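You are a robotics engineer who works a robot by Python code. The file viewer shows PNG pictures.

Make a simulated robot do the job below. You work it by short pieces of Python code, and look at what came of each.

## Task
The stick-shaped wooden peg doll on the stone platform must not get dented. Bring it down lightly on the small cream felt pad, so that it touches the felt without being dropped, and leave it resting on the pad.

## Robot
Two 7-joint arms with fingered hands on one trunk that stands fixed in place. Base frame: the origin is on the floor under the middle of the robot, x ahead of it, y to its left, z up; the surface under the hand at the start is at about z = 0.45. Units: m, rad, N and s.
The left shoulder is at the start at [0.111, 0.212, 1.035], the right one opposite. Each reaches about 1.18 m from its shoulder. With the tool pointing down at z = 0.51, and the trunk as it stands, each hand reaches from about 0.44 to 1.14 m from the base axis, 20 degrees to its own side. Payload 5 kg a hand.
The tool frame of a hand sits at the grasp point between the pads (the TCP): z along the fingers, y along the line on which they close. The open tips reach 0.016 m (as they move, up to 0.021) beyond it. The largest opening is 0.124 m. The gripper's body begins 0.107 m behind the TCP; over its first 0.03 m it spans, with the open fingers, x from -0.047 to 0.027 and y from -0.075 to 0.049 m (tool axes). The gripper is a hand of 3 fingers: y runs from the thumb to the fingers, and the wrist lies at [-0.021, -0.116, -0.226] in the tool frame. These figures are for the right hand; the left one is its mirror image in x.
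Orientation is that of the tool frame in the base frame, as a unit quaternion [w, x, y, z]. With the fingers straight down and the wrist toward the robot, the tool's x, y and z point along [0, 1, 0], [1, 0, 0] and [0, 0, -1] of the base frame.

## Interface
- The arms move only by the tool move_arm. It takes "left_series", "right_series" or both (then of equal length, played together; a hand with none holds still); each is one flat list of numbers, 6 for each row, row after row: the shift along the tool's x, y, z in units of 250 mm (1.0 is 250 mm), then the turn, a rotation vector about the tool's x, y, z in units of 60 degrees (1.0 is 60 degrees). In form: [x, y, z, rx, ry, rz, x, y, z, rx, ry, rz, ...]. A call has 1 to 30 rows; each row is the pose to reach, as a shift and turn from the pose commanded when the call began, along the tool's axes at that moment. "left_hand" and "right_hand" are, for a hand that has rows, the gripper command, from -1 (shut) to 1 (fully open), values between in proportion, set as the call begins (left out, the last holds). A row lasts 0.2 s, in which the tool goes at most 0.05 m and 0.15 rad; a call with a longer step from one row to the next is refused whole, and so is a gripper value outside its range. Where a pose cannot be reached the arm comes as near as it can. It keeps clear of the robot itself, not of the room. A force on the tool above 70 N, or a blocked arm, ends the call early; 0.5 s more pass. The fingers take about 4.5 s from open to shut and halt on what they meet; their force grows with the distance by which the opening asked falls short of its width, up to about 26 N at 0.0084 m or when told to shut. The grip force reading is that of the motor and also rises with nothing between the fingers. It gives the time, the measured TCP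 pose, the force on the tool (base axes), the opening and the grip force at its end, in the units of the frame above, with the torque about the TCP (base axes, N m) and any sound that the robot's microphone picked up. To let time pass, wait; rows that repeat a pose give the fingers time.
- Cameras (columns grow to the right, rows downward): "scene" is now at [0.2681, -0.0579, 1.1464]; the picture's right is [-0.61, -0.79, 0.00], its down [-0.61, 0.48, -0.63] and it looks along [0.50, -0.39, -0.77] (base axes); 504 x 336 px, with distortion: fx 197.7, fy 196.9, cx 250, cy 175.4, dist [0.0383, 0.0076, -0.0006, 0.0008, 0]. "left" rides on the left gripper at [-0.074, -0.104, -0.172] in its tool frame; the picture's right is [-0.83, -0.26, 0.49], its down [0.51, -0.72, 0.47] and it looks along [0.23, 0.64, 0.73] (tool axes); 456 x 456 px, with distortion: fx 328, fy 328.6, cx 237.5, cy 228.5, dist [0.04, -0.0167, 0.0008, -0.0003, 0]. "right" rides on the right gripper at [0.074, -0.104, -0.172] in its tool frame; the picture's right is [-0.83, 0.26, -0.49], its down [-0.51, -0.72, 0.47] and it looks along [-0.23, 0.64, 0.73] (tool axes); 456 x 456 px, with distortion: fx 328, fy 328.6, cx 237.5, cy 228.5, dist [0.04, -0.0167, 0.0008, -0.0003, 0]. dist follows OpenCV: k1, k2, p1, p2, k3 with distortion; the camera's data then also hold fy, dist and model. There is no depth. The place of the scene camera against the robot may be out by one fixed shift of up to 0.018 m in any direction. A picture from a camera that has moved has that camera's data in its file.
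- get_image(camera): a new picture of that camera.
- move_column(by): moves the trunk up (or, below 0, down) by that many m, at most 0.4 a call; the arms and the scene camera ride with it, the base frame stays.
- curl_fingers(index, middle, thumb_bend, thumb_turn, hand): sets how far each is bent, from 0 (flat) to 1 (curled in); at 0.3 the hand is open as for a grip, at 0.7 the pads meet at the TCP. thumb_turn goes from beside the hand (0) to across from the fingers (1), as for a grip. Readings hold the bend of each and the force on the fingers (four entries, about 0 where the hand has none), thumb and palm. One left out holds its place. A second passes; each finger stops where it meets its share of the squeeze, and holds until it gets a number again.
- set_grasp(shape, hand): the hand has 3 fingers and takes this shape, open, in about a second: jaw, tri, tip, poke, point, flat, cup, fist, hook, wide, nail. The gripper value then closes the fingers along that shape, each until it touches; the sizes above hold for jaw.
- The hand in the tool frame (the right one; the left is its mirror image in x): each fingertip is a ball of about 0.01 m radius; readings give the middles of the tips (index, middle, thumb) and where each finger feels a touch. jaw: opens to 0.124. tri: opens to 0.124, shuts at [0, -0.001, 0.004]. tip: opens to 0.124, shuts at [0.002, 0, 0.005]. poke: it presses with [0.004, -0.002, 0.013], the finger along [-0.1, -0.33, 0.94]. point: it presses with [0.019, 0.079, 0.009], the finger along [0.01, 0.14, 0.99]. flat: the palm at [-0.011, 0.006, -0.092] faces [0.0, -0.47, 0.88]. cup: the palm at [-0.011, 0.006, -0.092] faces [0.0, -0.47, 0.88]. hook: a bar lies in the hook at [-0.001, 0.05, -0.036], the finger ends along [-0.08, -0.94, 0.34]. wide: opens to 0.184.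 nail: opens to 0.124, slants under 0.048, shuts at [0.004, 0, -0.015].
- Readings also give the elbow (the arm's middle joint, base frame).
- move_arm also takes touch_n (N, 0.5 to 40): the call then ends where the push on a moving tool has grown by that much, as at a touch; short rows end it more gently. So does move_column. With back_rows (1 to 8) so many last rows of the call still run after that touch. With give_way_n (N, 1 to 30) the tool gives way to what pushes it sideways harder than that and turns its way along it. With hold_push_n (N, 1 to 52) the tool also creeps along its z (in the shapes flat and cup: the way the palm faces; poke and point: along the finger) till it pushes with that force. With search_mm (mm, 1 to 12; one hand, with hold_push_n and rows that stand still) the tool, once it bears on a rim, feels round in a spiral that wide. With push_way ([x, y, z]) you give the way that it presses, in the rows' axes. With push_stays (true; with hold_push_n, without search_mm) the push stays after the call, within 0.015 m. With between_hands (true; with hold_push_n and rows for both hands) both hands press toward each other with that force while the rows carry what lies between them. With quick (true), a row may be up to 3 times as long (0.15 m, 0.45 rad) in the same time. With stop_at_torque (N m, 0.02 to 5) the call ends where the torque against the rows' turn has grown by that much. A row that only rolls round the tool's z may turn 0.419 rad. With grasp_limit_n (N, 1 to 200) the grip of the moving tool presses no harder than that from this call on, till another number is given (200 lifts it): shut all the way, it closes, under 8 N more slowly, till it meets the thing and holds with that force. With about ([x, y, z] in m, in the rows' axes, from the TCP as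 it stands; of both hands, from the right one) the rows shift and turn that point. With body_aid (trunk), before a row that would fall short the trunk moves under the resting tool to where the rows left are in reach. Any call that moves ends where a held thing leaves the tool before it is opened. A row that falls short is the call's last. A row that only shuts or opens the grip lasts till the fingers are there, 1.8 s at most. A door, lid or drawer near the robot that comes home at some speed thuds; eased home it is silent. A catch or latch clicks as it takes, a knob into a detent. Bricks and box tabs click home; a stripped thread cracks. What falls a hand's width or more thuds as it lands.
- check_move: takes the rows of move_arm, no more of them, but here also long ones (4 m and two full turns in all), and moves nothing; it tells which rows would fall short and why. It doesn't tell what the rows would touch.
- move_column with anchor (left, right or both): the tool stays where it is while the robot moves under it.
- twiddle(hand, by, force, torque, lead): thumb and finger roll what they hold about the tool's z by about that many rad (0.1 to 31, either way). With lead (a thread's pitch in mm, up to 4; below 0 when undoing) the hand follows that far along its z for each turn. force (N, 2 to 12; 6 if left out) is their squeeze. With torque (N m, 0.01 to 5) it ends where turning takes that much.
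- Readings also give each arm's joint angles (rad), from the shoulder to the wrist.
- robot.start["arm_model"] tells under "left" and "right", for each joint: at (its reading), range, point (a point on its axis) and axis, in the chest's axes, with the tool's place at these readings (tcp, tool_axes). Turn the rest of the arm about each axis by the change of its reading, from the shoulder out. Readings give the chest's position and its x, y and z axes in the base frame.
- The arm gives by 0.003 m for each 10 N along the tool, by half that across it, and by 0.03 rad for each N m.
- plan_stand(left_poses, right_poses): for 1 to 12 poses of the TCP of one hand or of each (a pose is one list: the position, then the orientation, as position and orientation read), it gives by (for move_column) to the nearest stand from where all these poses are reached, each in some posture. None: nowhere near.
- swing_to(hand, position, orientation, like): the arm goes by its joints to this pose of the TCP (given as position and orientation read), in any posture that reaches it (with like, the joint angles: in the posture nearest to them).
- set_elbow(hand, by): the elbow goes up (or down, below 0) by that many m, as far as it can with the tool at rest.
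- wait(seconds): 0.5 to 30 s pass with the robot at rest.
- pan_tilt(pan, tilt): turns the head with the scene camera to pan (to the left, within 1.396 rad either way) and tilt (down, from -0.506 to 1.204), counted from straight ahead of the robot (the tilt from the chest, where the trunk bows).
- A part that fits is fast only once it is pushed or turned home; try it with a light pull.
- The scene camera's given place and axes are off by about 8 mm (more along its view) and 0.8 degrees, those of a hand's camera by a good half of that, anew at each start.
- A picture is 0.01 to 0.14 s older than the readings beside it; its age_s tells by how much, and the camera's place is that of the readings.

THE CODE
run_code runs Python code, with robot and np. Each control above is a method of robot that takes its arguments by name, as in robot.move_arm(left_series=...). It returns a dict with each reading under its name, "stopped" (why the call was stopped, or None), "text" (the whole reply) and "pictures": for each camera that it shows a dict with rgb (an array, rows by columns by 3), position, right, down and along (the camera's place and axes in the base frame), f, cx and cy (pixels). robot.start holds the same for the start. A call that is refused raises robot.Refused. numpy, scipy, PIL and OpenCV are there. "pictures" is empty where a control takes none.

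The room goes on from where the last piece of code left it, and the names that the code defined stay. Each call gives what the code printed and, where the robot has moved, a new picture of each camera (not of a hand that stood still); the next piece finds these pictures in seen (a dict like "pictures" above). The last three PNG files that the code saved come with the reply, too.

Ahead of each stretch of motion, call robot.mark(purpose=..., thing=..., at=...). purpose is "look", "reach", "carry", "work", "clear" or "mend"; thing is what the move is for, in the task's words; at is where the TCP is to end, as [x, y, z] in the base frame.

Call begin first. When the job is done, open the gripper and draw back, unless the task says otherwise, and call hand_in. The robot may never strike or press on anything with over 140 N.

Request:
begin()

```text
The code runs in /workdir/runs/start0.
time_s: 0.0
left_position: [0.8259, -0.106, 0.7227]
left_orientation: [0.001, 0.707, 0.707, 0.0]
left_force: [-0.4, 0.6, 0.7]
left_wrist_torque: [-0.01, -0.02, 0.03]
left_opening: 0.1238
left_gripper_force: 0.1
left_shape: jaw
left_bend: [0.3, 0.3, 0.3, 0.97]
left_finger forces: [0.0, 0.0, 0.1, 0.1, 0.0, 0.0]
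left_fingertips: [[-0.0094, 0.0712, 0.0045], [0.0167, 0.0724, 0.005], [0.0008, -0.0726, 0.0017]]
left_joint angles: [1.449, 0.021, -0.693, 1.662, 0.099, -1.747, 0.705]
left_elbow: [0.4644, 0.2025, 0.7096]
right_position: [0.5041, -0.6456, 0.681]
right_orientation: [0.001, 0.707, 0.707, 0.001]
right_force: [0.0, -0.5, -0.1]
right_wrist_torque: [0.0, 0.01, 0.04]
right_opening: 0.1238
right_gripper_force: 0.1
right_shape: jaw
right_bend: [0.3, 0.3, 0.3, 0.97]
right_finger forces: [0.0, 0.0, 0.0, 0.0, 0.0, 0.0]
right_fingertips: [[0.0088, 0.0714, 0.0039], [-0.0161, 0.0719, 0.0055], [-0.0003, -0.0724, 0.0022]]
right_joint angles: [-0.257, 1.031, 0.93, 2.026, 1.253, -0.997, 0.01]
right_elbow: [-0.0559, -0.6353, 0.8855]
trunk travel left (down, up): [-0.224, 0.339]
chest position: [0.0952, -0.0007, 1.0477]
chest axes: [[0.7803, 0.0, -0.6254], [0.0, 1.0, 0.0], [0.6254, 0.0, 0.7803]]
head pan, tilt: [-0.661, 0.887]
at 0 s; pictures: scene, right, left
```

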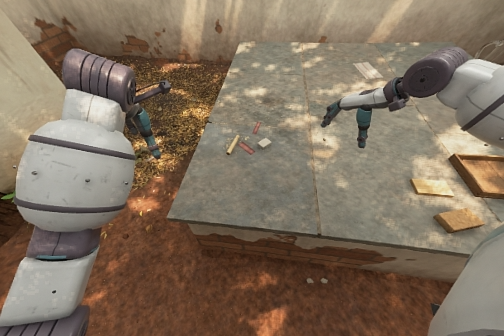

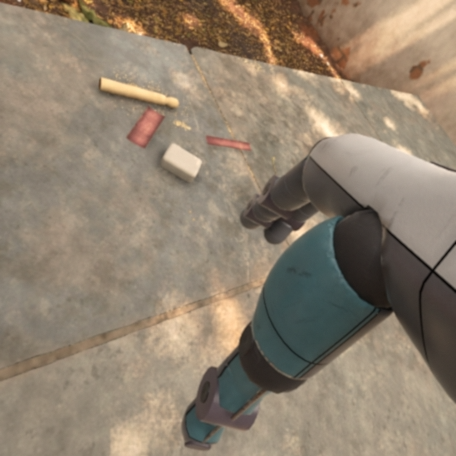

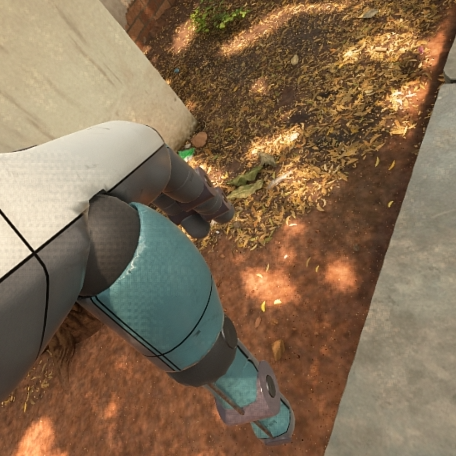

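```python
import numpy as np, cv2
from PIL import Image
print(robot.start.keys())
P=robot.start['pictures']
for k,v in P.items():
    print(k,{a:b for a,b in v.items() if a!='rgb'})
def crop(p,box,s,name):
    im=Image.fromarray(p['rgb']).crop(box); im=im.resize((im.width*s,im.height*s),Image.BICUBIC); im.save(name)
crop(P['scene'],(205,105,295,175),10,'a.png')
crop(P['right'],(80,55,270,205),5,'b.png')
crop(P['scene'],(0,0,504,336),3,'c.png')
print(robot.start['arm_model'])
```

```text
dict_keys(['stopped', 'text', 'time_s', 'left_position', 'left_orientation', 'left_force', 'left_wrist_torque', 'left_opening', 'left_gripper_force', 'left_shape', 'left_bend', 'left_finger forces', 'left_fingertips', 'left_joint angles', 'left_elbow', 'right_position', 'right_orientation', 'right_force', 'right_wrist_torque', 'right_opening', 'right_gripper_force', 'right_shape', 'right_bend', 'right_finger forces', 'right_fingertips', 'right_joint angles', 'right_elbow', 'trunk travel left (down, up)', 'chest position', 'chest axes', 'head pan, tilt', 'pictures', 'arm_model'])
scene {'position': array([ 0.2681, -0.0579,  1.1464]), 'right': array([-0.6143, -0.7891,  0.    ]), 'down': array([-0.6113,  0.4759, -0.6323]), 'along': array([ 0.499 , -0.3885, -0.7747]), 'f': 197.7, 'cx': 250.0, 'cy': 175.4, 'fy': 196.9, 'dist': array([ 0.0383,  0.0076, -0.0006,  0.0008,  0.    ]), 'model': 'radial', 'age_s': 0.08}
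right {'position': array([ 0.3993, -0.5723,  0.8539]), 'right': array([ 0.2615, -0.8306,  0.4916]), 'down': array([-0.7227, -0.506 , -0.4708]), 'along': array([ 0.6399, -0.2322, -0.7326]), 'f': 328.0, 'cx': 237.5, 'cy': 228.5, 'fy': 328.6, 'dist': array([ 0.04  , -0.0167,  0.0008, -0.0003,  0.    ]), 'model': 'radial', 'age_s': 0.066}
left {'position': array([ 0.7212, -0.1791,  0.8946]), 'right': array([-0.2626, -0.8298, -0.4924]), 'down': array([-0.7213,  0.5077, -0.471 ]), 'along': array([ 0.6408,  0.2316, -0.7319]), 'f': 328.0, 'cx': 237.5, 'cy': 228.5, 'fy': 328.6, 'dist': array([ 0.04  , -0.0167,  0.0008, -0.0003,  0.    ]), 'model': 'radial', 'age_s': 0.091}
{'left': {'at': [1.44915, 0.02129, -0.69342, 1.66208, 0.09896, -1.74673, 0.70564], 'range': [[-1.15192, 2.96706], [-0.40143, 2.56563], [-2.56563, 2.56563], [0.03491, 2.51327], [-2.86234, 2.86234], [-2.00713, 2.00713], [-3.00197, 3.00197]], 'point': [[0.02, 0.1279, 0.0], [0.02, 0.2117, 0.0], [0.1624, 0.2148, -0.0174], [0.4986, 0.199, -0.0307], [0.5367, 0.1074, 0.0762], [0.5415, -0.0843, 0.3073], [0.5948, -0.0842, 0.2937]], 'axis': [[0.0, -1.0, 0.0], [0.1214, 0.0, 0.9926], [-0.9924, -0.0213, 0.1214], [-0.0614, -0.7688, -0.6365], [-0.0159, 0.6384, -0.7696], [-0.1597, -0.7614, -0.6283], [-0.969, -0.0005, 0.2469]], 'slides': [False, False, False, False, False, False, False], 'tcp': [0.7728, -0.1055, 0.2037], 'tool_axes': [[-0.0006, 1.0, -0.0002], [0.7804, 0.0006, 0.6253], [0.6253, 0.0002, -0.7804]]}, 'right': {'at': [-0.25674, 1.03236, 0.92956, 2.02615, 1.25315, -0.99606, 0.01012], 'range': [[-1.15192, 2.96706], [-0.40143, 2.56563], [-2.56563, 2.56563], [0.03491, 2.51327], [-2.86234, 2.86234], [-2.00713, 2.00713], [-3.00197, 3.00197]], 'point': [[0.02, -0.128, 0.0], [0.02, -0.2117, 0.0], [0.0013, -0.335, -0.0712], [-0.0152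, -0.6372, -0.2189], [0.0962, -0.6702, -0.1308], [0.3165, -0.6677, 0.0732], [0.3698, -0.6677, 0.0597]], 'axis': [[0.0, -1.0, 0.0], [-0.9672, 0.0, 0.2538], [-0.1302, -0.8585, -0.4961], [-0.6447, -0.3068, 0.7001], [0.7338, 0.0084, 0.6794], [0.0023, -0.9999, 0.0099], [0.9691, -0.0002, -0.2466]], 'slides': [False, False, False, False, False, False, False], 'tcp': [0.5479, -0.6464, -0.0303], 'tool_axes': [[0.0002, 1.0, -0.0001], [0.7802, -0.0001, 0.6256], [0.6256, -0.0002, -0.7802]]}}
at 0 s; pictures: a.png, b.png, c.png
```

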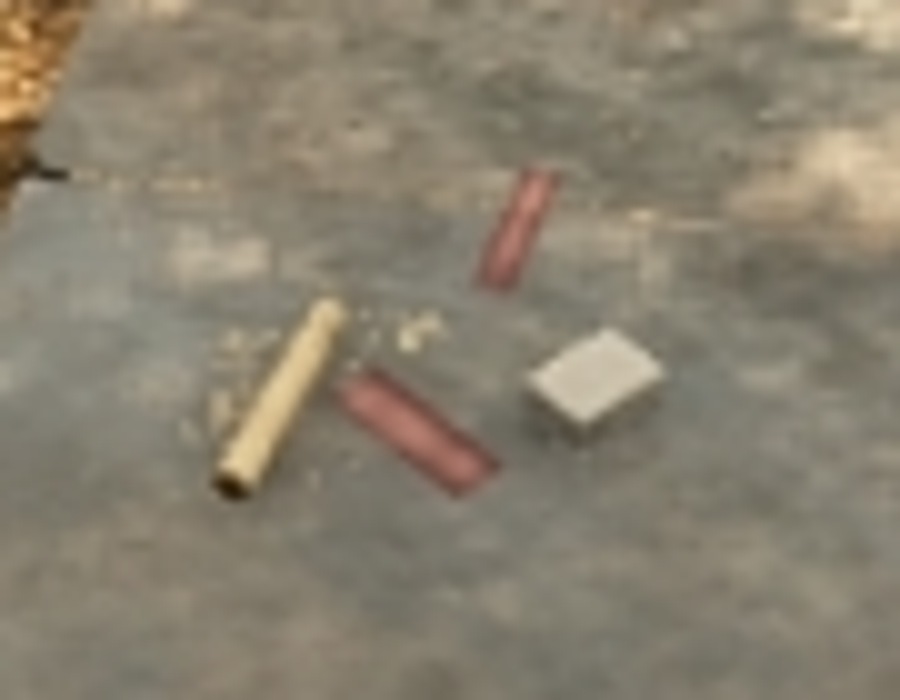

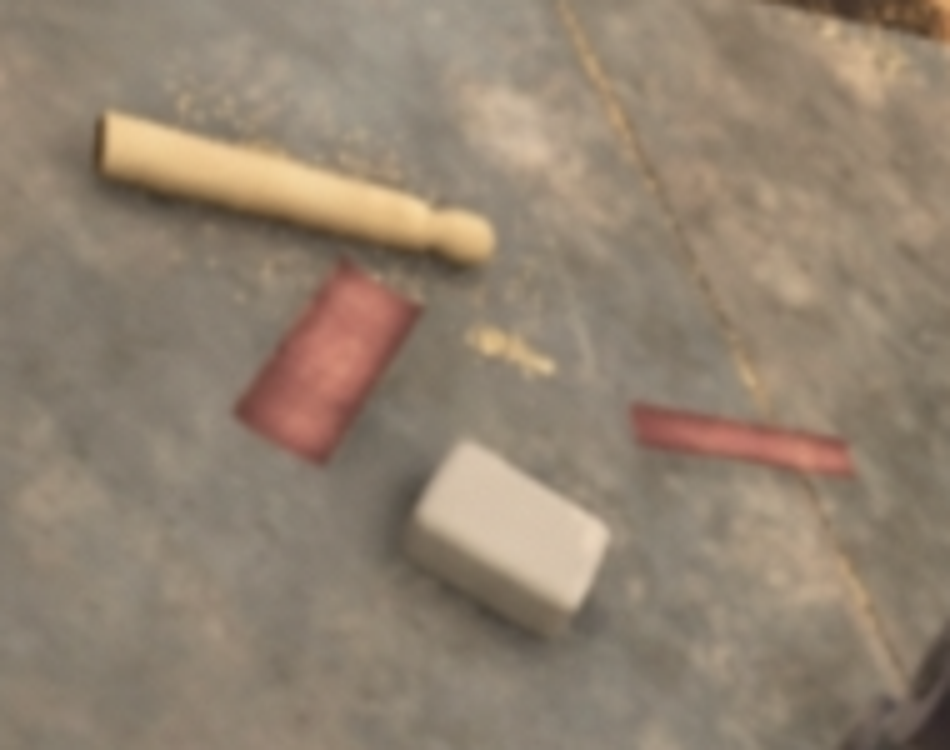

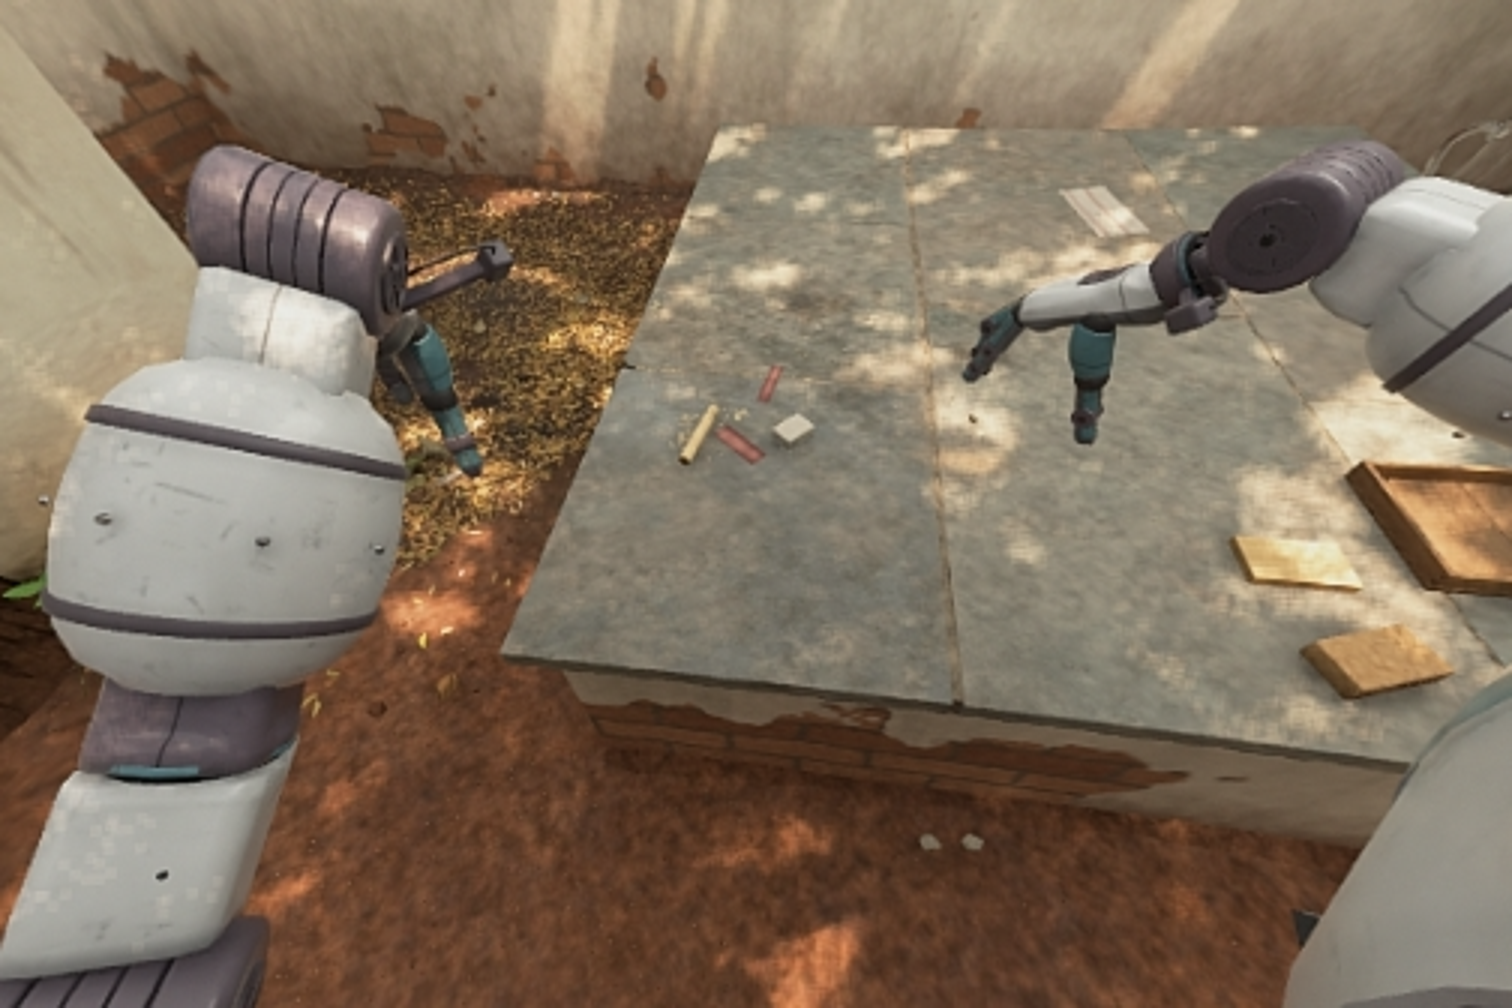

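```python
def ray(p,uv):
    K=np.array([[p['f'],0,p['cx']],[0,p['fy'],p['cy']],[0,0,1]])
    n=cv2.undistortPoints(np.array([[uv]],float),K,np.array(p['dist']))[0,0]
    d=n[0]*p['right']+n[1]*p['down']+p['along']
    return np.array(p['position']),d/np.linalg.norm(d)
def onz(p,uv,z):
    o,d=ray(p,uv); return o+d*(z-o[2])/d[2]
def proj(p,X):
    X=np.atleast_2d(np.array(X,float))-p['position']
    C=np.stack([X@p['right'],X@p['down'],X@p['along']],1)
    K=np.array([[p['f'],0,p['cx']],[0,p['fy'],p['cy']],[0,0,1]])
    return cv2.projectPoints(C,np.zeros(3),np.zeros(3),K,np.array(p['dist']))[0][:,0]
def tri(obs):
    A=np.zeros((3,3));b=np.zeros(3);R=[ray(p,uv) for p,uv in obs]
    for o,d in R:
        M=np.eye(3)-np.outer(d,d);A+=M;b+=M@o
    X=np.linalg.solve(A,b)
    return X,[float(np.linalg.norm(np.cross(X-o,d))) for o,d in R]
np.set_printoptions(precision=4,suppress=True)
S=lambda x,y:(205+x/10-.5,105+y/10-.5)
Rr=lambda x,y:(80+x/5-.5,55+y/5-.5)
pairs={'base':(S(232,484),Rr(102,146)),'head':(S(328,315),Rr(465,237)),
'padA':(S(527,381),Rr(466,440)),'padB':(S(610,329),Rr(612,530)),'padC':(S(664,373),Rr(568,612)),'padD':(S(581,424),Rr(412,517)),
'r1':(S(368,367),Rr(424,308)),'r2':(S(333,392),Rr(345,258)),'r3':(S(458,497),Rr(233,412)),'r4':(S(502,467),Rr(322,467)),
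's1':(S(476,286),Rr(634,402)),'s2':(S(513,292),Rr(634,444)),'s3':(S(561,174),Rr(856,477)),'s4':(S(526,169),Rr(850,440))}
for k,(a,b) in pairs.items():
    X,e=tri([(P['scene'],a),(P['right'],b)]);print(k,X,np.array(e),onz(P['scene'],a,.45),onz(P['right'],b,.45))
```

```text
base [ 0.8688 -0.3937  0.4656] [0.0133 0.0133] [ 0.9006 -0.4087  0.45  ] [ 0.8669 -0.3886  0.45  ]
head [ 0.9373 -0.4992  0.4688] [0.0152 0.0152] [ 0.9775 -0.5228  0.45  ] [ 0.9377 -0.4944  0.45  ]
padA [ 0.8251 -0.5407  0.4831] [0.0124 0.0124] [ 0.8697 -0.5742  0.45  ] [ 0.8434 -0.5362  0.45  ]
padB [ 0.8265 -0.5957  0.4852] [0.0135 0.0135] [ 0.8746 -0.6358  0.45  ] [ 0.8456 -0.5944  0.45  ]
padC [ 0.7844 -0.5958  0.4846] [0.0141 0.0141] [ 0.8301 -0.635   0.45  ] [ 0.7991 -0.5949  0.45  ]
padD [ 0.7821 -0.5404  0.4847] [0.0134 0.0134] [ 0.8269 -0.5751  0.45  ] [ 0.7978 -0.536   0.45  ]
r1 [ 0.9046 -0.5008  0.4563] [0.0144 0.0144] [ 0.9299 -0.5148  0.45  ] [ 0.8899 -0.4987  0.45  ]
r2 [ 0.894  -0.4714  0.4633] [0.014 0.014] [ 0.9253 -0.4887  0.45  ] [ 0.8886 -0.4678  0.45  ]
r3 [ 0.7973 -0.4767  0.4642] [0.0119 0.0119] [ 0.8238 -0.4924  0.45  ] [ 0.7947 -0.4734  0.45  ]
r4 [ 0.8008 -0.5071  0.4624] [0.0129 0.0129] [ 0.8271 -0.5231  0.45  ] [ 0.7952 -0.5045  0.45  ]
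s1 [ 0.9184 -0.5814  0.4617] [0.0131 0.0131] [ 0.9475 -0.6014  0.45  ] [ 0.9127 -0.5784  0.45  ]
s2 [ 0.8958 -0.5892  0.4659] [0.015 0.015] [ 0.931  -0.6142  0.45  ] [ 0.892  -0.5861  0.45  ]
s3 [ 0.9589 -0.6733  0.465 ] [0.0162 0.0162] [ 0.9971 -0.7035  0.45  ] [ 0.9529 -0.6697  0.45  ]
s4 [ 0.9806 -0.6655  0.4611] [0.0149 0.0149] [ 1.0133 -0.6905  0.45  ] [ 0.9715 -0.6613  0.45  ]
at 0 s; pictures: none, as the robot has not moved
```

```python
from scipy.spatial.transform import Rotation as Rot, Slerp
def q2R(q): return Rot.from_quat([q[1],q[2],q[3],q[0]])
R0=Rot.from_matrix(np.array([[0,1,0],[1,0,0],[0,0,-1]]).T)
def yawR(deg): return Rot.from_euler('z',deg,degrees=True)*R0
cmd={'p':np.array(robot.start['right_position']),'R':q2R(robot.start['right_orientation'])}
def rows_for(poses):
    out=[]
    for p,R in poses:
        out+=list(cmd['R'].inv().apply(np.array(p)-cmd['p'])/0.25)+list((cmd['R'].inv()*R).as_rotvec()/np.radians(60))
    return [float(x) for x in out]
def line(p,R,n,ease=True):
    sl=Slerp([0,1],Rot.concatenate([cmd['R'],R]));out=[]
    for i in range(1,n+1):
        t=i/n
        s=(t*t*(3-2*t)) if ease else t
        out.append((cmd['p']+s*(np.array(p)-cmd['p']),sl(s)))
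    return out
def show(r):
    for k in ['stopped','time_s']+[k for k in r if k.startswith('right_')]+[k for k in r if 'sound' in k]:
        print(k,r[k])
def go(poses,**kw):
    r=robot.move_arm(right_series=rows_for(poses),**kw)
    if r['stopped'] is None: cmd['p']=np.array(poses[-1][0]);cmd['R']=poses[-1][1]
    else: cmd['p']=np.array(r['right_position'])
    return r
def grip(w): return 2*w/0.124-1
views=[(P['right'],robot.start)]
print(robot.check_move(right_series=rows_for([([0.68,-0.60,0.60],yawR(12)),([0.893,-0.44,0.55],yawR(34)),([0.893,-0.44,0.465],yawR(34)),([0.80,-0.565,0.53],yawR(15)),([0.80,-0.565,0.485],yawR(0))]))['text'])
```

```text
every row is in reach
right fingertips at the last pose, as now bent (base frame): [[0.87, -0.557, 0.48], [0.871, -0.582, 0.479], [0.727, -0.566, 0.483]]
at 0 s; pictures: scene
```

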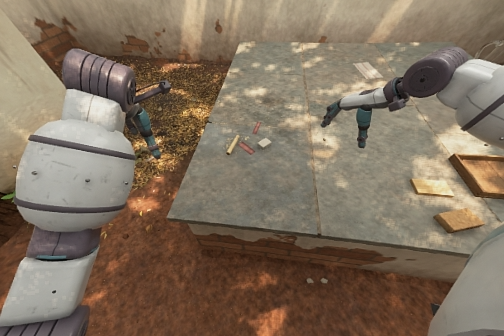

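```python
def avg_img(cam,n=6):
    ps=[]
    for i in range(n):
        r=robot.get_image(camera=cam); ps.append(r['pictures'][cam])
    p=dict(ps[-1]); p['rgb']=np.mean([q['rgb'].astype(float) for q in ps],0).round().astype(np.uint8)
    return p
V=[(avg_img('right'),robot.start)]
SC0=avg_img('scene')
robot.mark(purpose='reach',thing='wooden peg doll',at=[0.893,-0.44,0.47])
r=go(line([0.68,-0.595,0.60],yawR(12),9),right_hand=grip(0.07))
show(r)
V.append((avg_img('right'),r))
crop(V[-1][0],(0,0,456,456),2,'a.png')
```

```text
stopped None
time_s 3.0
right_position [0.6781, -0.596, 0.5985]
right_orientation [0.0, 0.629, 0.777, 0.0]
right_force [0.1, -0.6, 0.2]
right_wrist_torque [-0.01, -0.04, 0.0]
right_opening 0.0705
right_gripper_force 0.0
right_shape jaw
right_bend [0.47, 0.47, 0.47, 1.0]
right_finger forces [0.0, 0.2, 0.1, 0.1, 0.1, 0.0]
right_fingertips [[0.0077, 0.0451, 0.0056], [-0.0145, 0.0453, 0.0045], [-0.0002, -0.0457, 0.0038]]
right_joint angles [-0.222, 1.724, 0.342, 1.695, 1.613, -0.36, -0.009]
right_elbow [0.2007, -0.686, 1.0616]
at 3 s; pictures: scene, right, a.png
```

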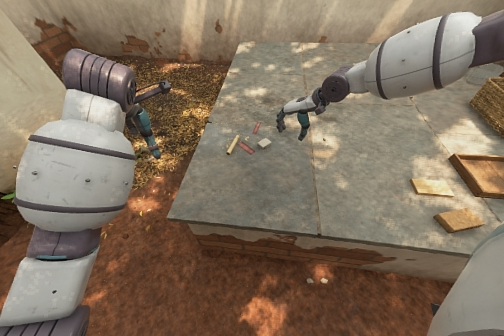

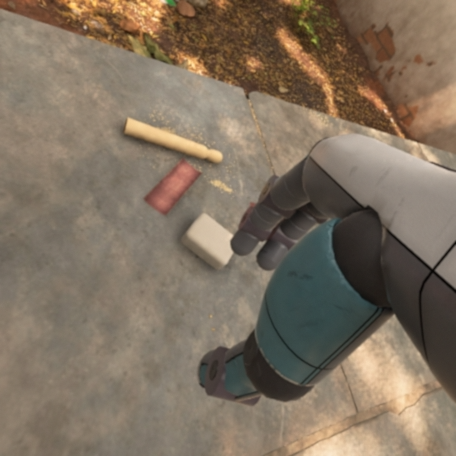

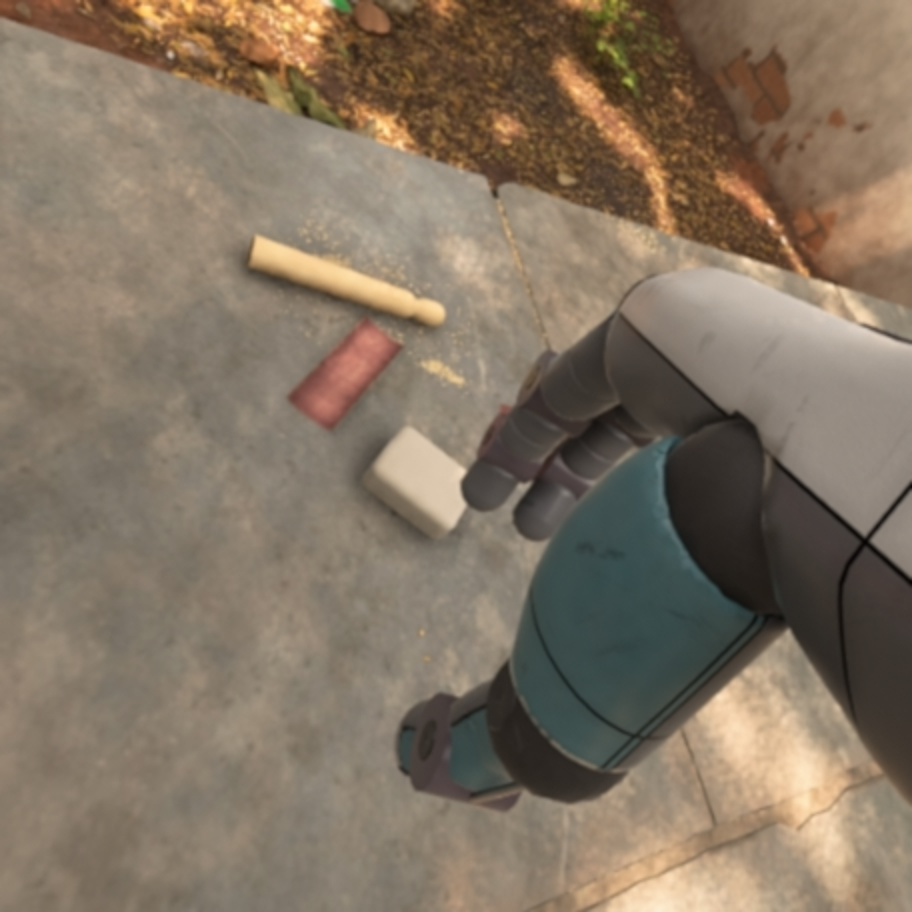

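```python
crop(V[1][0],(110,105,290,285),6,'a.png')
def ortho(p,z,x0,x1,y0,y1,res):
    xs=np.arange(x1,x0,-res);ys=np.arange(y1,y0,-res)
    X,Y=np.meshgrid(xs,ys,indexing='ij')
    W=np.stack([X.ravel(),Y.ravel(),np.full(X.size,z)],1)
    uv=fproj(p,W).reshape(X.shape+(2,)).astype(np.float32)
    return cv2.remap(p['rgb'],uv[...,0],uv[...,1],cv2.INTER_CUBIC),uv
def fproj(p,X):
    X=np.atleast_2d(np.array(X,float))-p['position']
    z=X@p['along'];x=X@p['right']/z;y=X@p['down']/z
    k1,k2,p1,p2,k3=p['dist'];r2=np.minimum(x*x+y*y,2.5);g=1+k1*r2+k2*r2*r2
    u=x*g+2*p1*x*y+p2*(r2+2*x*x);v=y*g+p1*(r2+2*y*y)+2*p2*x*y
    o=np.stack([p['f']*u+p['cx'],p['fy']*v+p['cy']],1);o[z<=0]=-1e4
    return o
o0,_=ortho(V[0][0],.45,.65,1.05,-.7,-.3,.0007);o1,_=ortho(V[1][0],.45,.65,1.05,-.7,-.3,.0007)
Image.fromarray(np.hstack([o0,o1])).save('b.png')
for p,r in V:
    R=q2R(r['right_orientation']);print(fproj(p,R.apply(r['right_fingertips'])+r['right_position']))
    print({a:b for a,b in p.items() if a in('position','right','down','along')})
```

```text
[[253.8775 213.7153]
 [278.2939 230.269 ]
 [204.3496 421.4765]]
{'position': array([ 0.3993, -0.5723,  0.8539]), 'right': array([ 0.2615, -0.8306,  0.4916]), 'down': array([-0.7227, -0.506 , -0.4708]), 'along': array([ 0.6399, -0.2322, -0.7326])}
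[[246.5764 241.8443]
 [272.0396 255.8563]
 [219.6871 371.4095]]
{'position': array([ 0.5625, -0.5456,  0.7701]), 'right': array([ 0.4303, -0.7583,  0.4898]), 'down': array([-0.6021, -0.6453, -0.4702]), 'along': array([ 0.6726, -0.0926, -0.7342])}
at 3 s; pictures: a.png, b.png
```

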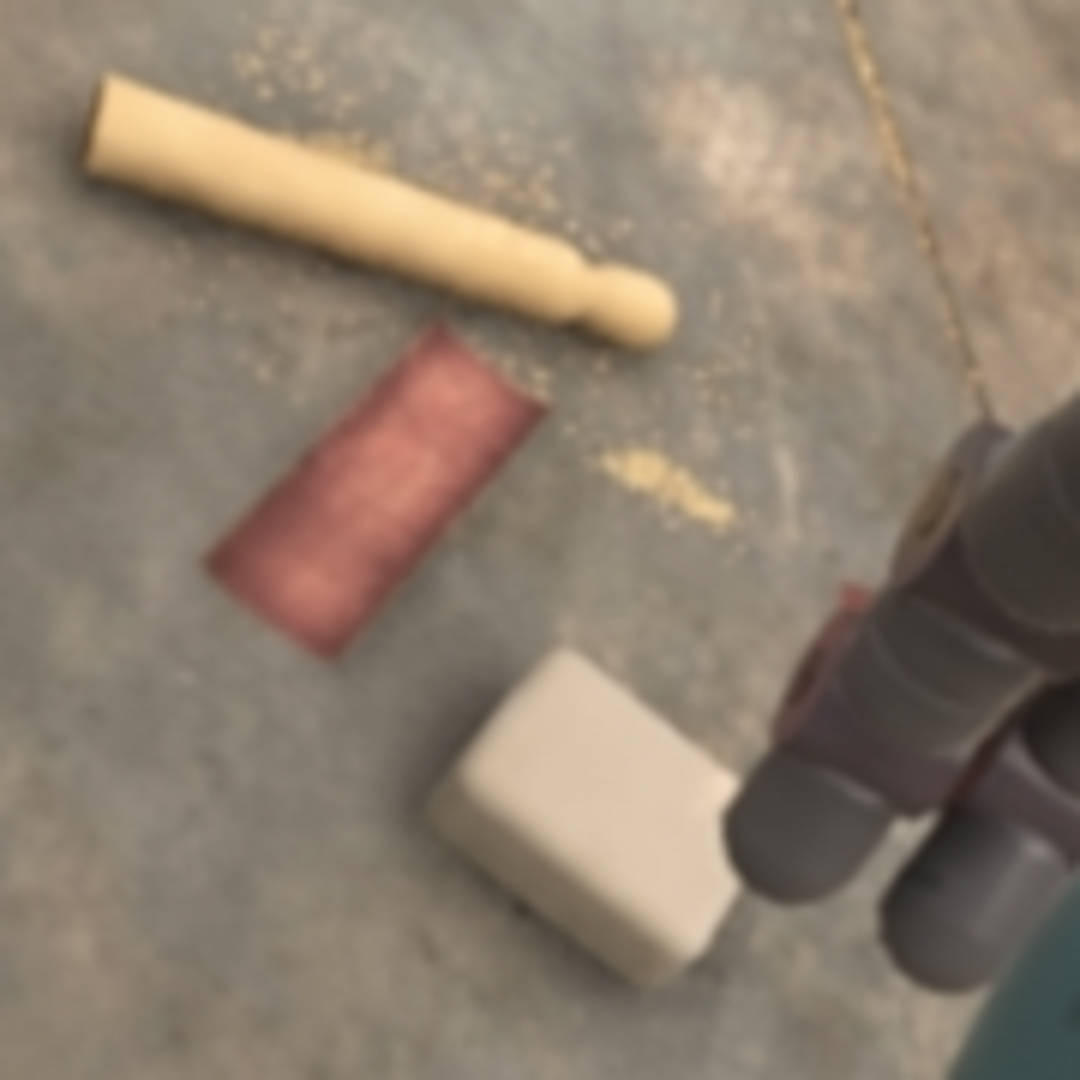

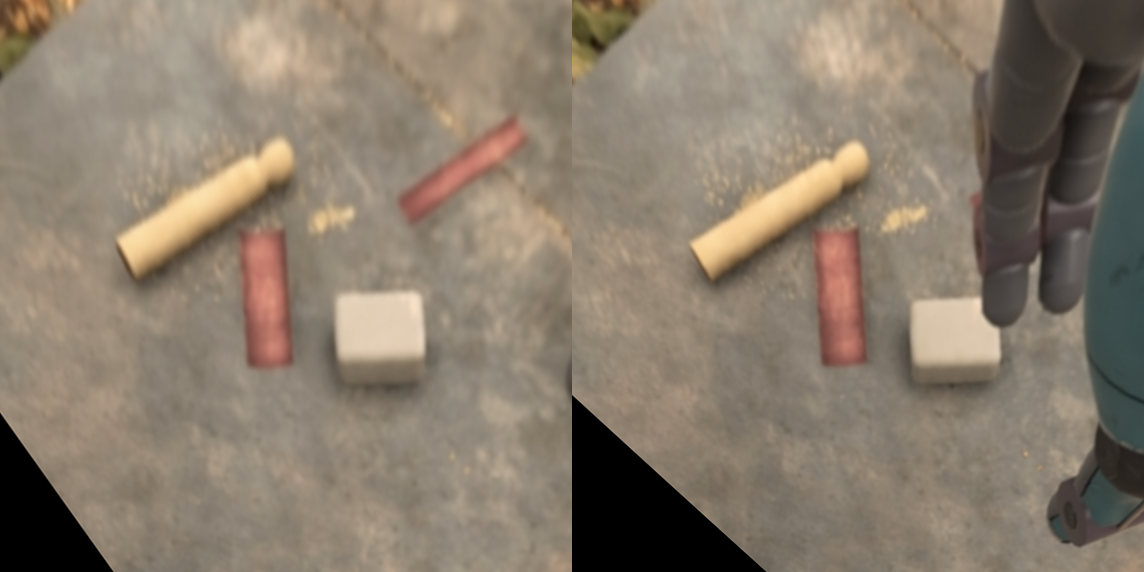

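```python
C1=lambda x,y:(110+x/6-.5,105+y/6-.5)
b=onz(V[1][0],C1(95,125),.46);h=onz(V[1][0],C1(636,308),.46);n=onz(V[1][0],C1(583,292),.46)
print(b,n,h,np.linalg.norm(h-b),np.degrees(np.arctan2(*(h-b)[[1,0]])))
for c in [(565,643),(455,770),(685,965)]: print(onz(V[1][0],C1(*c),.47))
for c in [(422,818),(650,998)]: print(onz(V[1][0],C1(*c),.45))
```

```text
[ 0.8563 -0.3951  0.46  ] [ 0.9175 -0.4874  0.46  ] [ 0.9257 -0.4985  0.46  ] 0.12458085711754782 -56.16974515056657
[ 0.8225 -0.5383  0.47  ]
[ 0.7812 -0.5385  0.47  ]
[ 0.7807 -0.595   0.47  ]
[ 0.782  -0.5394  0.45  ]
[ 0.7837 -0.5962  0.45  ]
at 3 s; pictures: none, as the robot has not moved
```

```python
robot.mark(purpose='reach',thing='wooden peg doll',at=[0.891,-0.447,0.468])
r=go(line([0.891,-0.447,0.515],yawR(33.8),11),right_hand=grip(0.042))
show(r)
V.append((avg_img('right'),r))
crop(V[-1][0],(0,0,456,456),2,'a.png')
SC2=avg_img('scene');crop(SC2,(205,95,295,175),10,'b.png')
```

```text
stopped None
time_s 6.2
right_position [0.8905, -0.447, 0.514]
right_orientation [-0.001, 0.471, 0.882, 0.002]
right_force [-0.9, 0.7, -0.3]
right_wrist_torque [0.01, 0.0, -0.02]
right_opening 0.0416
right_gripper_force 0.0
right_shape jaw
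right_bend [0.56, 0.57, 0.57, 1.0]
right_finger forces [0.0, 0.0, 0.0, 0.0, 0.0, 0.0]
right_fingertips [[0.0076, 0.03, 0.0045], [-0.0145, 0.0296, 0.0055], [0.0003, -0.032, 0.0045]]
right_joint angles [-1.051, 2.25, 1.108, 1.105, 2.327, -0.468, -0.848]
right_elbow [0.4281, -0.5646, 0.9701]
at 6 s; pictures: scene, right, a.png, b.png
```

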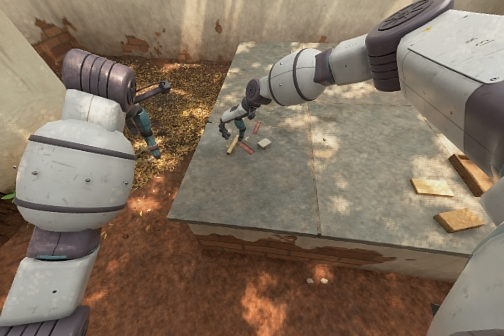

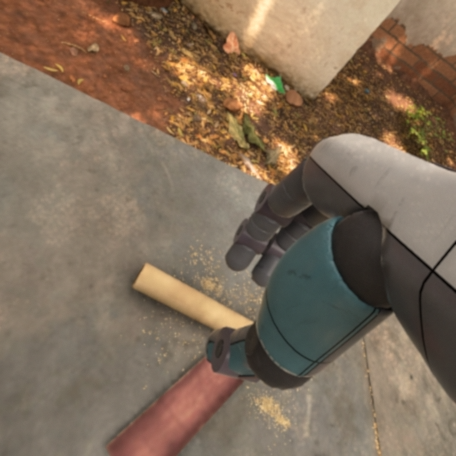

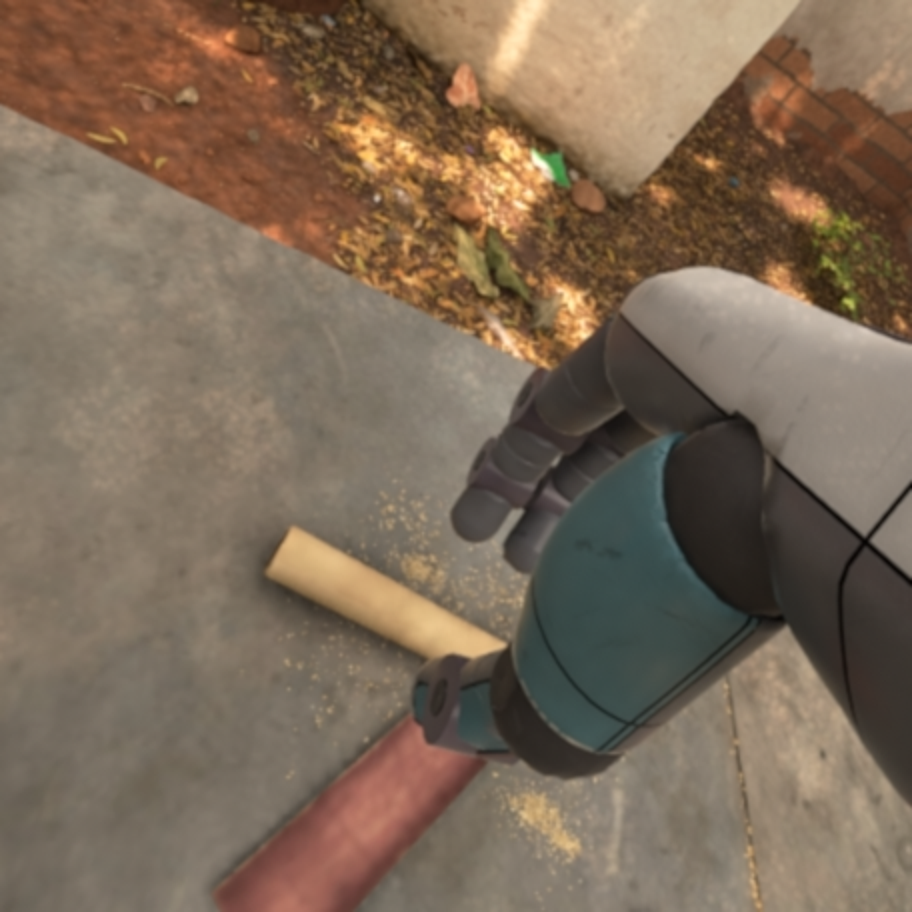

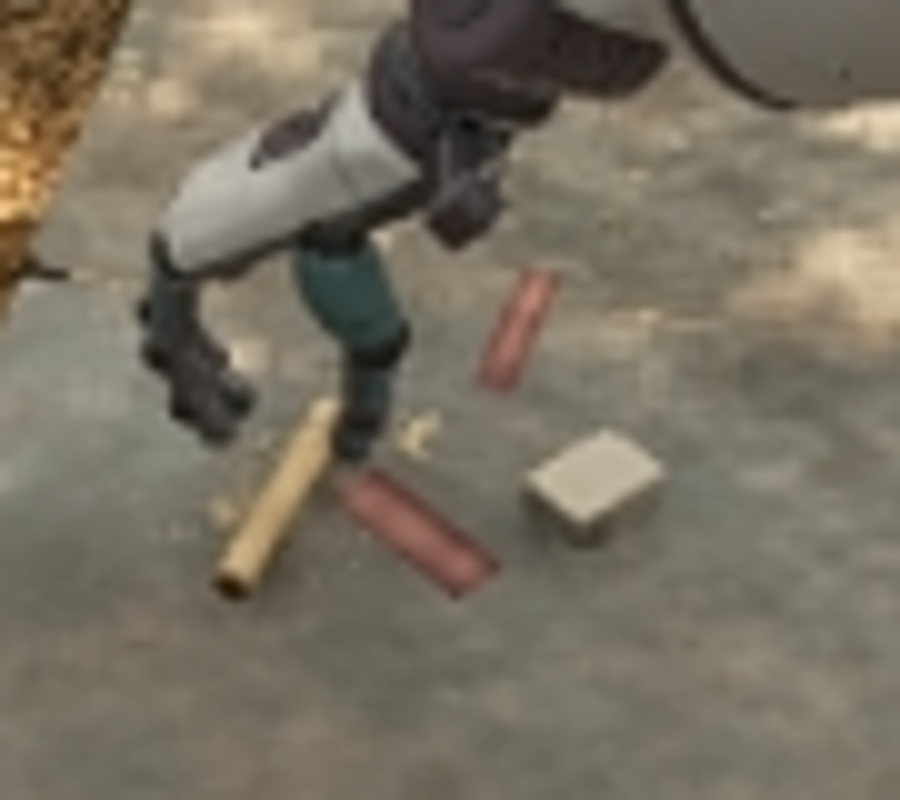

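```python
from scipy.optimize import least_squares
handpoly=np.array([[456,150],[330,122],[300,150],[255,180],[215,250],[228,280],[250,310],[190,335],[170,440],[190,456],[290,420],[400,335],[456,440]],np.int32)
hm=np.full((456,456),255,np.uint8);cv2.fillPoly(hm,[handpoly],0);hm[:3]=0;hm[-3:]=0;hm[:,:3]=0;hm[:,-3:]=0
# platform edge line
e1=onz(V[1][0],(0,12),.45);e2=onz(V[1][0],(240,88),.45)
def masks(p):
    uu,vv=np.meshgrid(np.arange(456),np.arange(456))
    K=np.array([[p['f'],0,p['cx']],[0,p['fy'],p['cy']],[0,0,1]])
    n=cv2.undistortPoints(np.stack([uu,vv],-1).reshape(-1,1,2).astype(float),K,np.array(p['dist']))[:,0]
    d=n[:,:1]*p['right']+n[:,1:]*p['down']+p['along']
    W=p['position']+d*((.45-p['position'][2])/d[:,2:])
    t=(e2-e1)/np.linalg.norm(e2-e1);s=((W-e1)@np.array([-t[1],t[0],0])).reshape(456,456)
    top=((s<-0.006)&(hm>0)).astype(np.uint8)*255; fl=((s>0.01)&(hm>0)).astype(np.uint8)*255
    ax=(h-b)/np.linalg.norm(h-b);nn=np.array([-ax[1],ax[0],0])
    pts=[e+sx*nn*.014+np.array([0,0,sz*.012]) for e in (b-ax*.005,h+ax*.015) for sx in(-1,1) for sz in(-1,1)]
    cv2.fillConvexPoly(top,cv2.convexHull(fproj(p,pts).astype(np.int32)),0)
    pts=[[x,y,z] for x in(.777,.828) for y in(-.533,-.60) for z in(.448,.473)]
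    cv2.fillConvexPoly(top,cv2.convexHull(fproj(p,pts).astype(np.int32)),0)
    return top,fl
def hp(im):
    g=im.astype(np.float32);return cv2.GaussianBlur(g,(0,0),1.0)-cv2.GaussianBlur(g,(0,0),8)
def match(i,j,which,z,box,res,w=20,sr=10,step=20,thr=.75):
    ims=[];ms=[];uvs=[]
    for k in(i,j):
        o,uv=ortho(V[k][0],z,*box,res);m=cv2.remap(masks(V[k][0])[which],uv[...,0],uv[...,1],cv2.INTER_NEAREST)
        g=o.astype(np.float32);mf=(m>0).astype(np.float32)[...,None]
        lo=cv2.GaussianBlur(g*mf,(0,0),8)/(cv2.GaussianBlur(mf,(0,0),8)[...,None]+1e-6)
        ims.append(((cv2.GaussianBlur(g,(0,0),1.0)-lo)*mf).astype(np.float32));ms.append(m);uvs.append(uv)
    out=[];H,W_=ms[0].shape
    for y in range(w+sr,H-w-sr,step):
        for x in range(w+sr,W_-w-sr,step):
            if ms[0][y-w:y+w+1,x-w:x+w+1].min()==0 or ms[1][y-w-3:y+w+4,x-w-3:x+w+4].min()==0: continue
            c=cv2.matchTemplate(ims[1][y-w-sr:y+w+sr+1,x-w-sr:x+w+sr+1],ims[0][y-w:y+w+1,x-w:x+w+1],cv2.TM_CCOEFF_NORMED)
            a,b_=np.unravel_index(c.argmax(),c.shape)
            if c.max()<thr or a in(0,2*sr) or b_ in(0,2*sr): continue
            dy=a-sr+.5*(c[a-1,b_]-c[a+1,b_])/(c[a-1,b_]-2*c[a,b_]+c[a+1,b_]);dx=b_-sr+.5*(c[a,b_-1]-c[a,b_+1])/(c[a,b_-1]-2*c[a,b_]+c[a,b_+1])
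            X0=[box[1]-y*res,box[3]-x*res,z];X1=[box[1]-(y+dy)*res,box[3]-(x+dx)*res,z]
            out.append((i,j,which,fproj(V[i][0],X0)[0],fproj(V[j][0],X1)[0],X0,np.array(X1)-X0))
    return out
M=[]
for i,j in[(0,1),(1,2),(0,2)]:
    m=match(i,j,0,.45,(.5,1.15,-.8,-.15),.001);f=match(i,j,1,0,(.9,2.2,-.7,.5),.003)
    print(i,j,len(m),np.median([x[6] for x in m],0) if m else 0,len(f),np.median([x[6] for x in f],0) if f else 0);M+=m+f
ims=[]
for k in range(3):
    ims.append(np.array(Image.fromarray(V[k][0]['rgb']).crop((215,190,295,300)).resize((560,770),Image.BICUBIC)))
Image.fromarray(np.hstack(ims)).save('a.png')
crop(V[2][0],(120,230,290,400),6,'b.png')
```

```text
0 1 122 [ 0.0017 -0.0015  0.    ] 7 [-0.003  -0.0018  0.    ]
1 2 20 [0.0039 0.0014 0.    ] 21 [-0.0036 -0.0023  0.    ]
0 2 21 [ 0.0046 -0.0011  0.    ] 0 0
at 6 s; pictures: a.png, b.png
```

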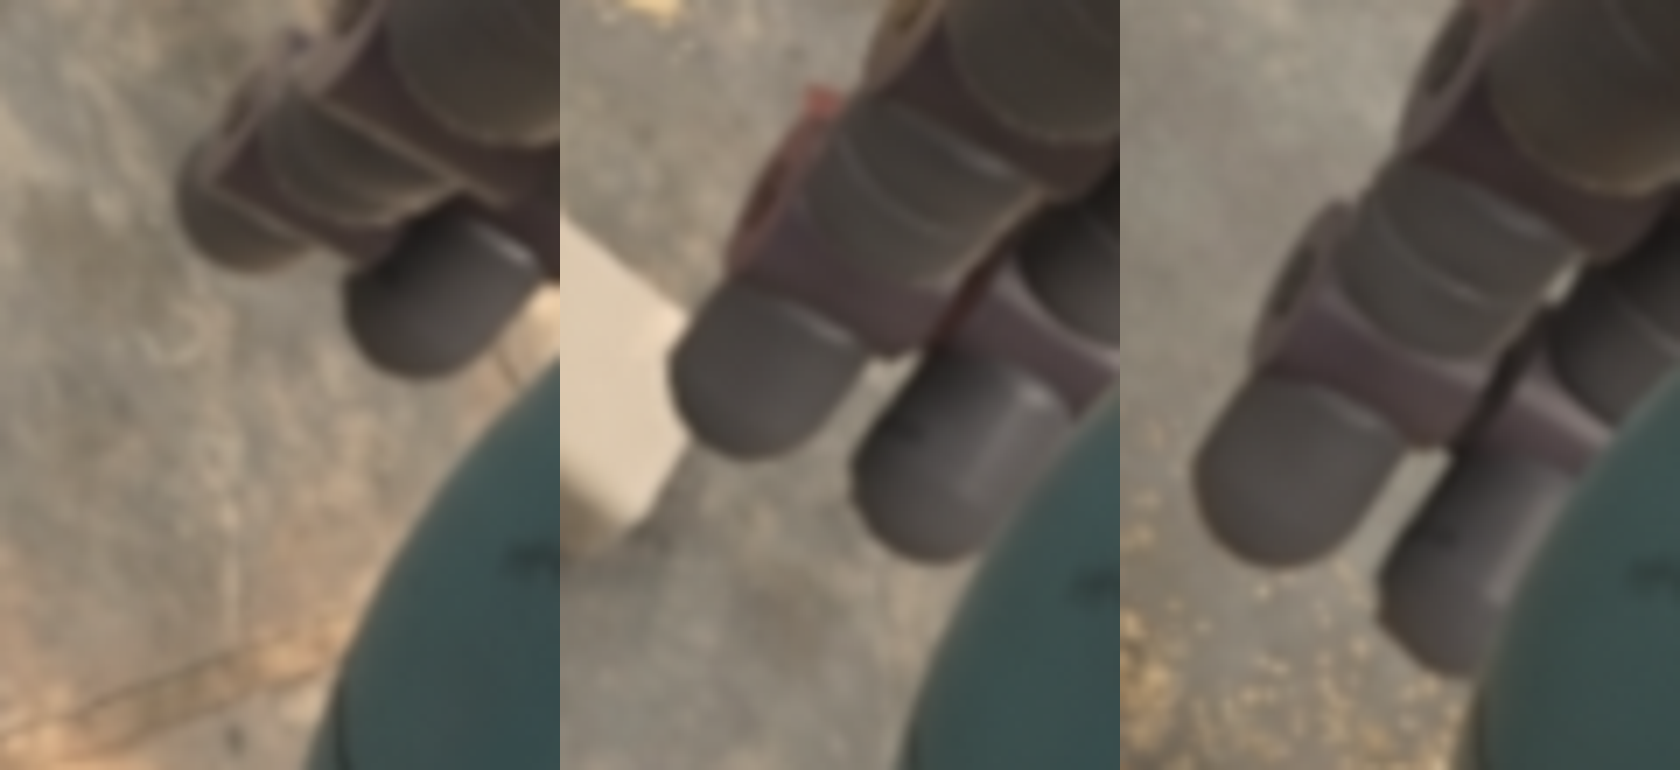

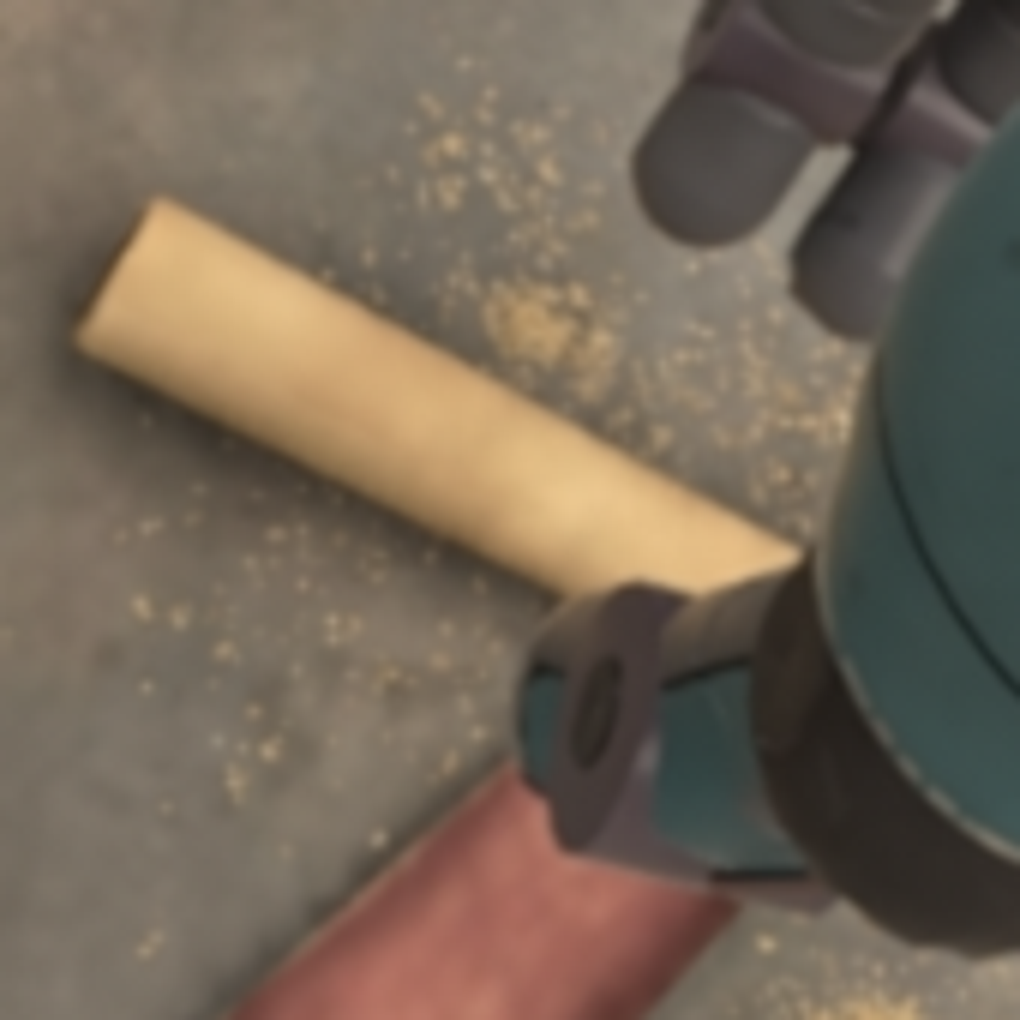

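```python
T=lambda x,y:np.array([215+x/7-.5,190+y/7-.5])
tips=[(0,0,T(252,197)),(0,1,T(420,303)),(1,0,T(192,379)),(1,1,T(374,483)),(2,0,T(160,482)),(2,1,T(343,593))]
def corr(p,x,e=None):
    q=dict(p);C=np.stack([p['right'],p['down'],p['along']],1)
    q['position']=p['position']+C@x[:3];C2=C@Rot.from_rotvec(x[3:6]).as_matrix()
    if e is not None:
        q['position']=q['position']+e[:3];C2=Rot.from_rotvec(e[3:]).as_matrix()@C2
    q['right'],q['down'],q['along']=C2.T;return q
def onzv(p,uv,z):
    K=np.array([[p['f'],0,p['cx']],[0,p['fy'],p['cy']],[0,0,1]])
    n=cv2.undistortPoints(np.array(uv,float).reshape(-1,1,2),K,np.array(p['dist']))[:,0]
    d=n[:,:1]*p['right']+n[:,1:]*p['down']+p['along']
    return p['position']+d*((z-p['position'][2])/d[:,2:])
def BA():
    nv=len(V);G={}
    for m in M:G.setdefault(m[:3],[]).append(np.r_[m[3],m[4]])
    G={k:np.array(v) for k,v in G.items()}
    def res(x):
        c=[corr(V[k][0],x,x[8+6*k:14+6*k]) for k in range(nv)];o=[]
        for (i,j,w),a in G.items():
            o.append((fproj(c[i],onzv(c[j],a[:,2:],x[6+w]))-a[:,:2]).ravel()/.4)
        for k,f,uv in tips:
            r=V[k][1];X=q2R(r['right_orientation']).apply(r['right_fingertips'][f])+r['right_position']
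            o.append((fproj(corr(V[k][0],x),X)[0]-uv)/1.0)
        o+=[x[:3]/.003,x[3:6]/.006,[x[7]/.005],(x[8:].reshape(-1,6)/np.array([.0003]*3+[.001]*3)).ravel()]
        return np.concatenate(o)
    x0=np.zeros(8+6*nv);x0[6]=.45
    s=least_squares(res,x0,loss='soft_l1',x_scale=.001)
    print(s.x[:8],np.sqrt(np.diag(np.linalg.inv(s.jac.T@s.jac)))[:8],np.median(abs(s.fun)));print(s.x[8:].reshape(-1,6))
    return s.x,[corr(V[k][0],s.x,s.x[8+6*k:14+6*k]) for k in range(nv)]
cal,CV=BA()
C2=lambda x,y:(120+x/6-.5,230+y/6-.5)
print('base',tri([(CV[0],Rr(102,146)),(CV[1],C1(95,125)),(CV[2],C2(116,270))]))
print('head',tri([(CV[0],Rr(465,237)),(CV[1],C1(636,308))]))
zs=cal[6]
print([onz(c,u,zs+.0105) for c,u in[(CV[0],Rr(465,237)),(CV[1],C1(636,308))]])
for a,b_ in [((466,438),(565,643)),((410,517),(455,770)),((570,614),(685,965))]:print(tri([(CV[0],Rr(*a)),(CV[1],C1(*b_))]))
# cylinder silhouette
sil=[(2,C2(158,196),1),(2,C2(400,331),1),(2,C2(795,548),1),(2,C2(76,344),-1),(2,C2(330,478),-1),(2,C2(558,597),-1),
(1,C1(108,72),1),(1,C1(550,237),1),(1,C1(88,176),-1),(1,C1(540,322),-1),(0,Rr(108,112),1),(0,Rr(410,196),1),(0,Rr(102,179),-1),(0,Rr(405,250),-1)]
def rs(x):
    ax=np.array([np.cos(x[1]),np.sin(x[1]),0]);nn=np.array([-ax[1],ax[0],0]);c=np.array([.891,-.447,x[3]])+nn*x[0];o=[]
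    for k,uv,s in sil:
        O,d=ray(CV[k],uv);m=np.cross(ax,d);m/=np.linalg.norm(m);o.append((O-c)@m-s*x[2])
    return o
s=least_squares(rs,[0,np.radians(-56),.01,.46]);print(s.x,np.degrees(s.x[1]),s.fun)
s=least_squares(lambda x:rs([*x,zs+x[2]]),[0,np.radians(-56),.01]);print(s.x,np.degrees(s.x[1]),s.fun)
```

```text
[ 0.0021 -0.0014 -0.0001  0.0014  0.0044 -0.0027  0.4437  0.0013] [0.0006 0.0007 0.0024 0.0018 0.0018 0.0021 0.0023 0.0049] 0.1577804872694344
[[ 0.0001 -0.0002 -0.0002  0.     -0.0001  0.    ]
 [-0.0002  0.0005  0.0008  0.0001  0.0003 -0.    ]
 [ 0.0001 -0.0001 -0.0002 -0.0001 -0.0003 -0.0001]]
base (array([ 0.8678, -0.3917,  0.4536]), [0.00019556512909548626, 6.887188991548857e-05, 0.00012709310334198425])
head (array([ 0.9417, -0.4974,  0.452 ]), [0.0005213480224520613, 0.0005213480224518704])
[array([ 0.9385, -0.4973,  0.4542]), array([ 0.9393, -0.4982,  0.4542])]
(array([ 0.8298, -0.5395,  0.4682]), [0.0003006128870424958, 0.0003006128870424105])
(array([ 0.795 , -0.539 ,  0.4578]), [0.00034082591742275615, 0.0003408259174227859])
(array([ 0.7897, -0.5977,  0.4648]), [0.00010406816009158088, 0.00010406816009171432])
[ 0.0108 -0.9859  0.0101  0.4544] -56.490039762793394 [ 0.0002 -0.0001 -0.0001  0.0002 -0.0001 -0.      0.0009 -0.0004 -0.0009
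  0.0003  0.0002 -0.0006 -0.0005  0.001 ]
[ 0.0112 -0.9854  0.0101] -56.459269529448775 [ 0.0001 -0.0003 -0.0003  0.0001 -0.0002 -0.0001  0.001  -0.0003 -0.0007
  0.0004  0.0003 -0.0005 -0.0003  0.0011]
at 6 s; pictures: none, as the robot has not moved
```

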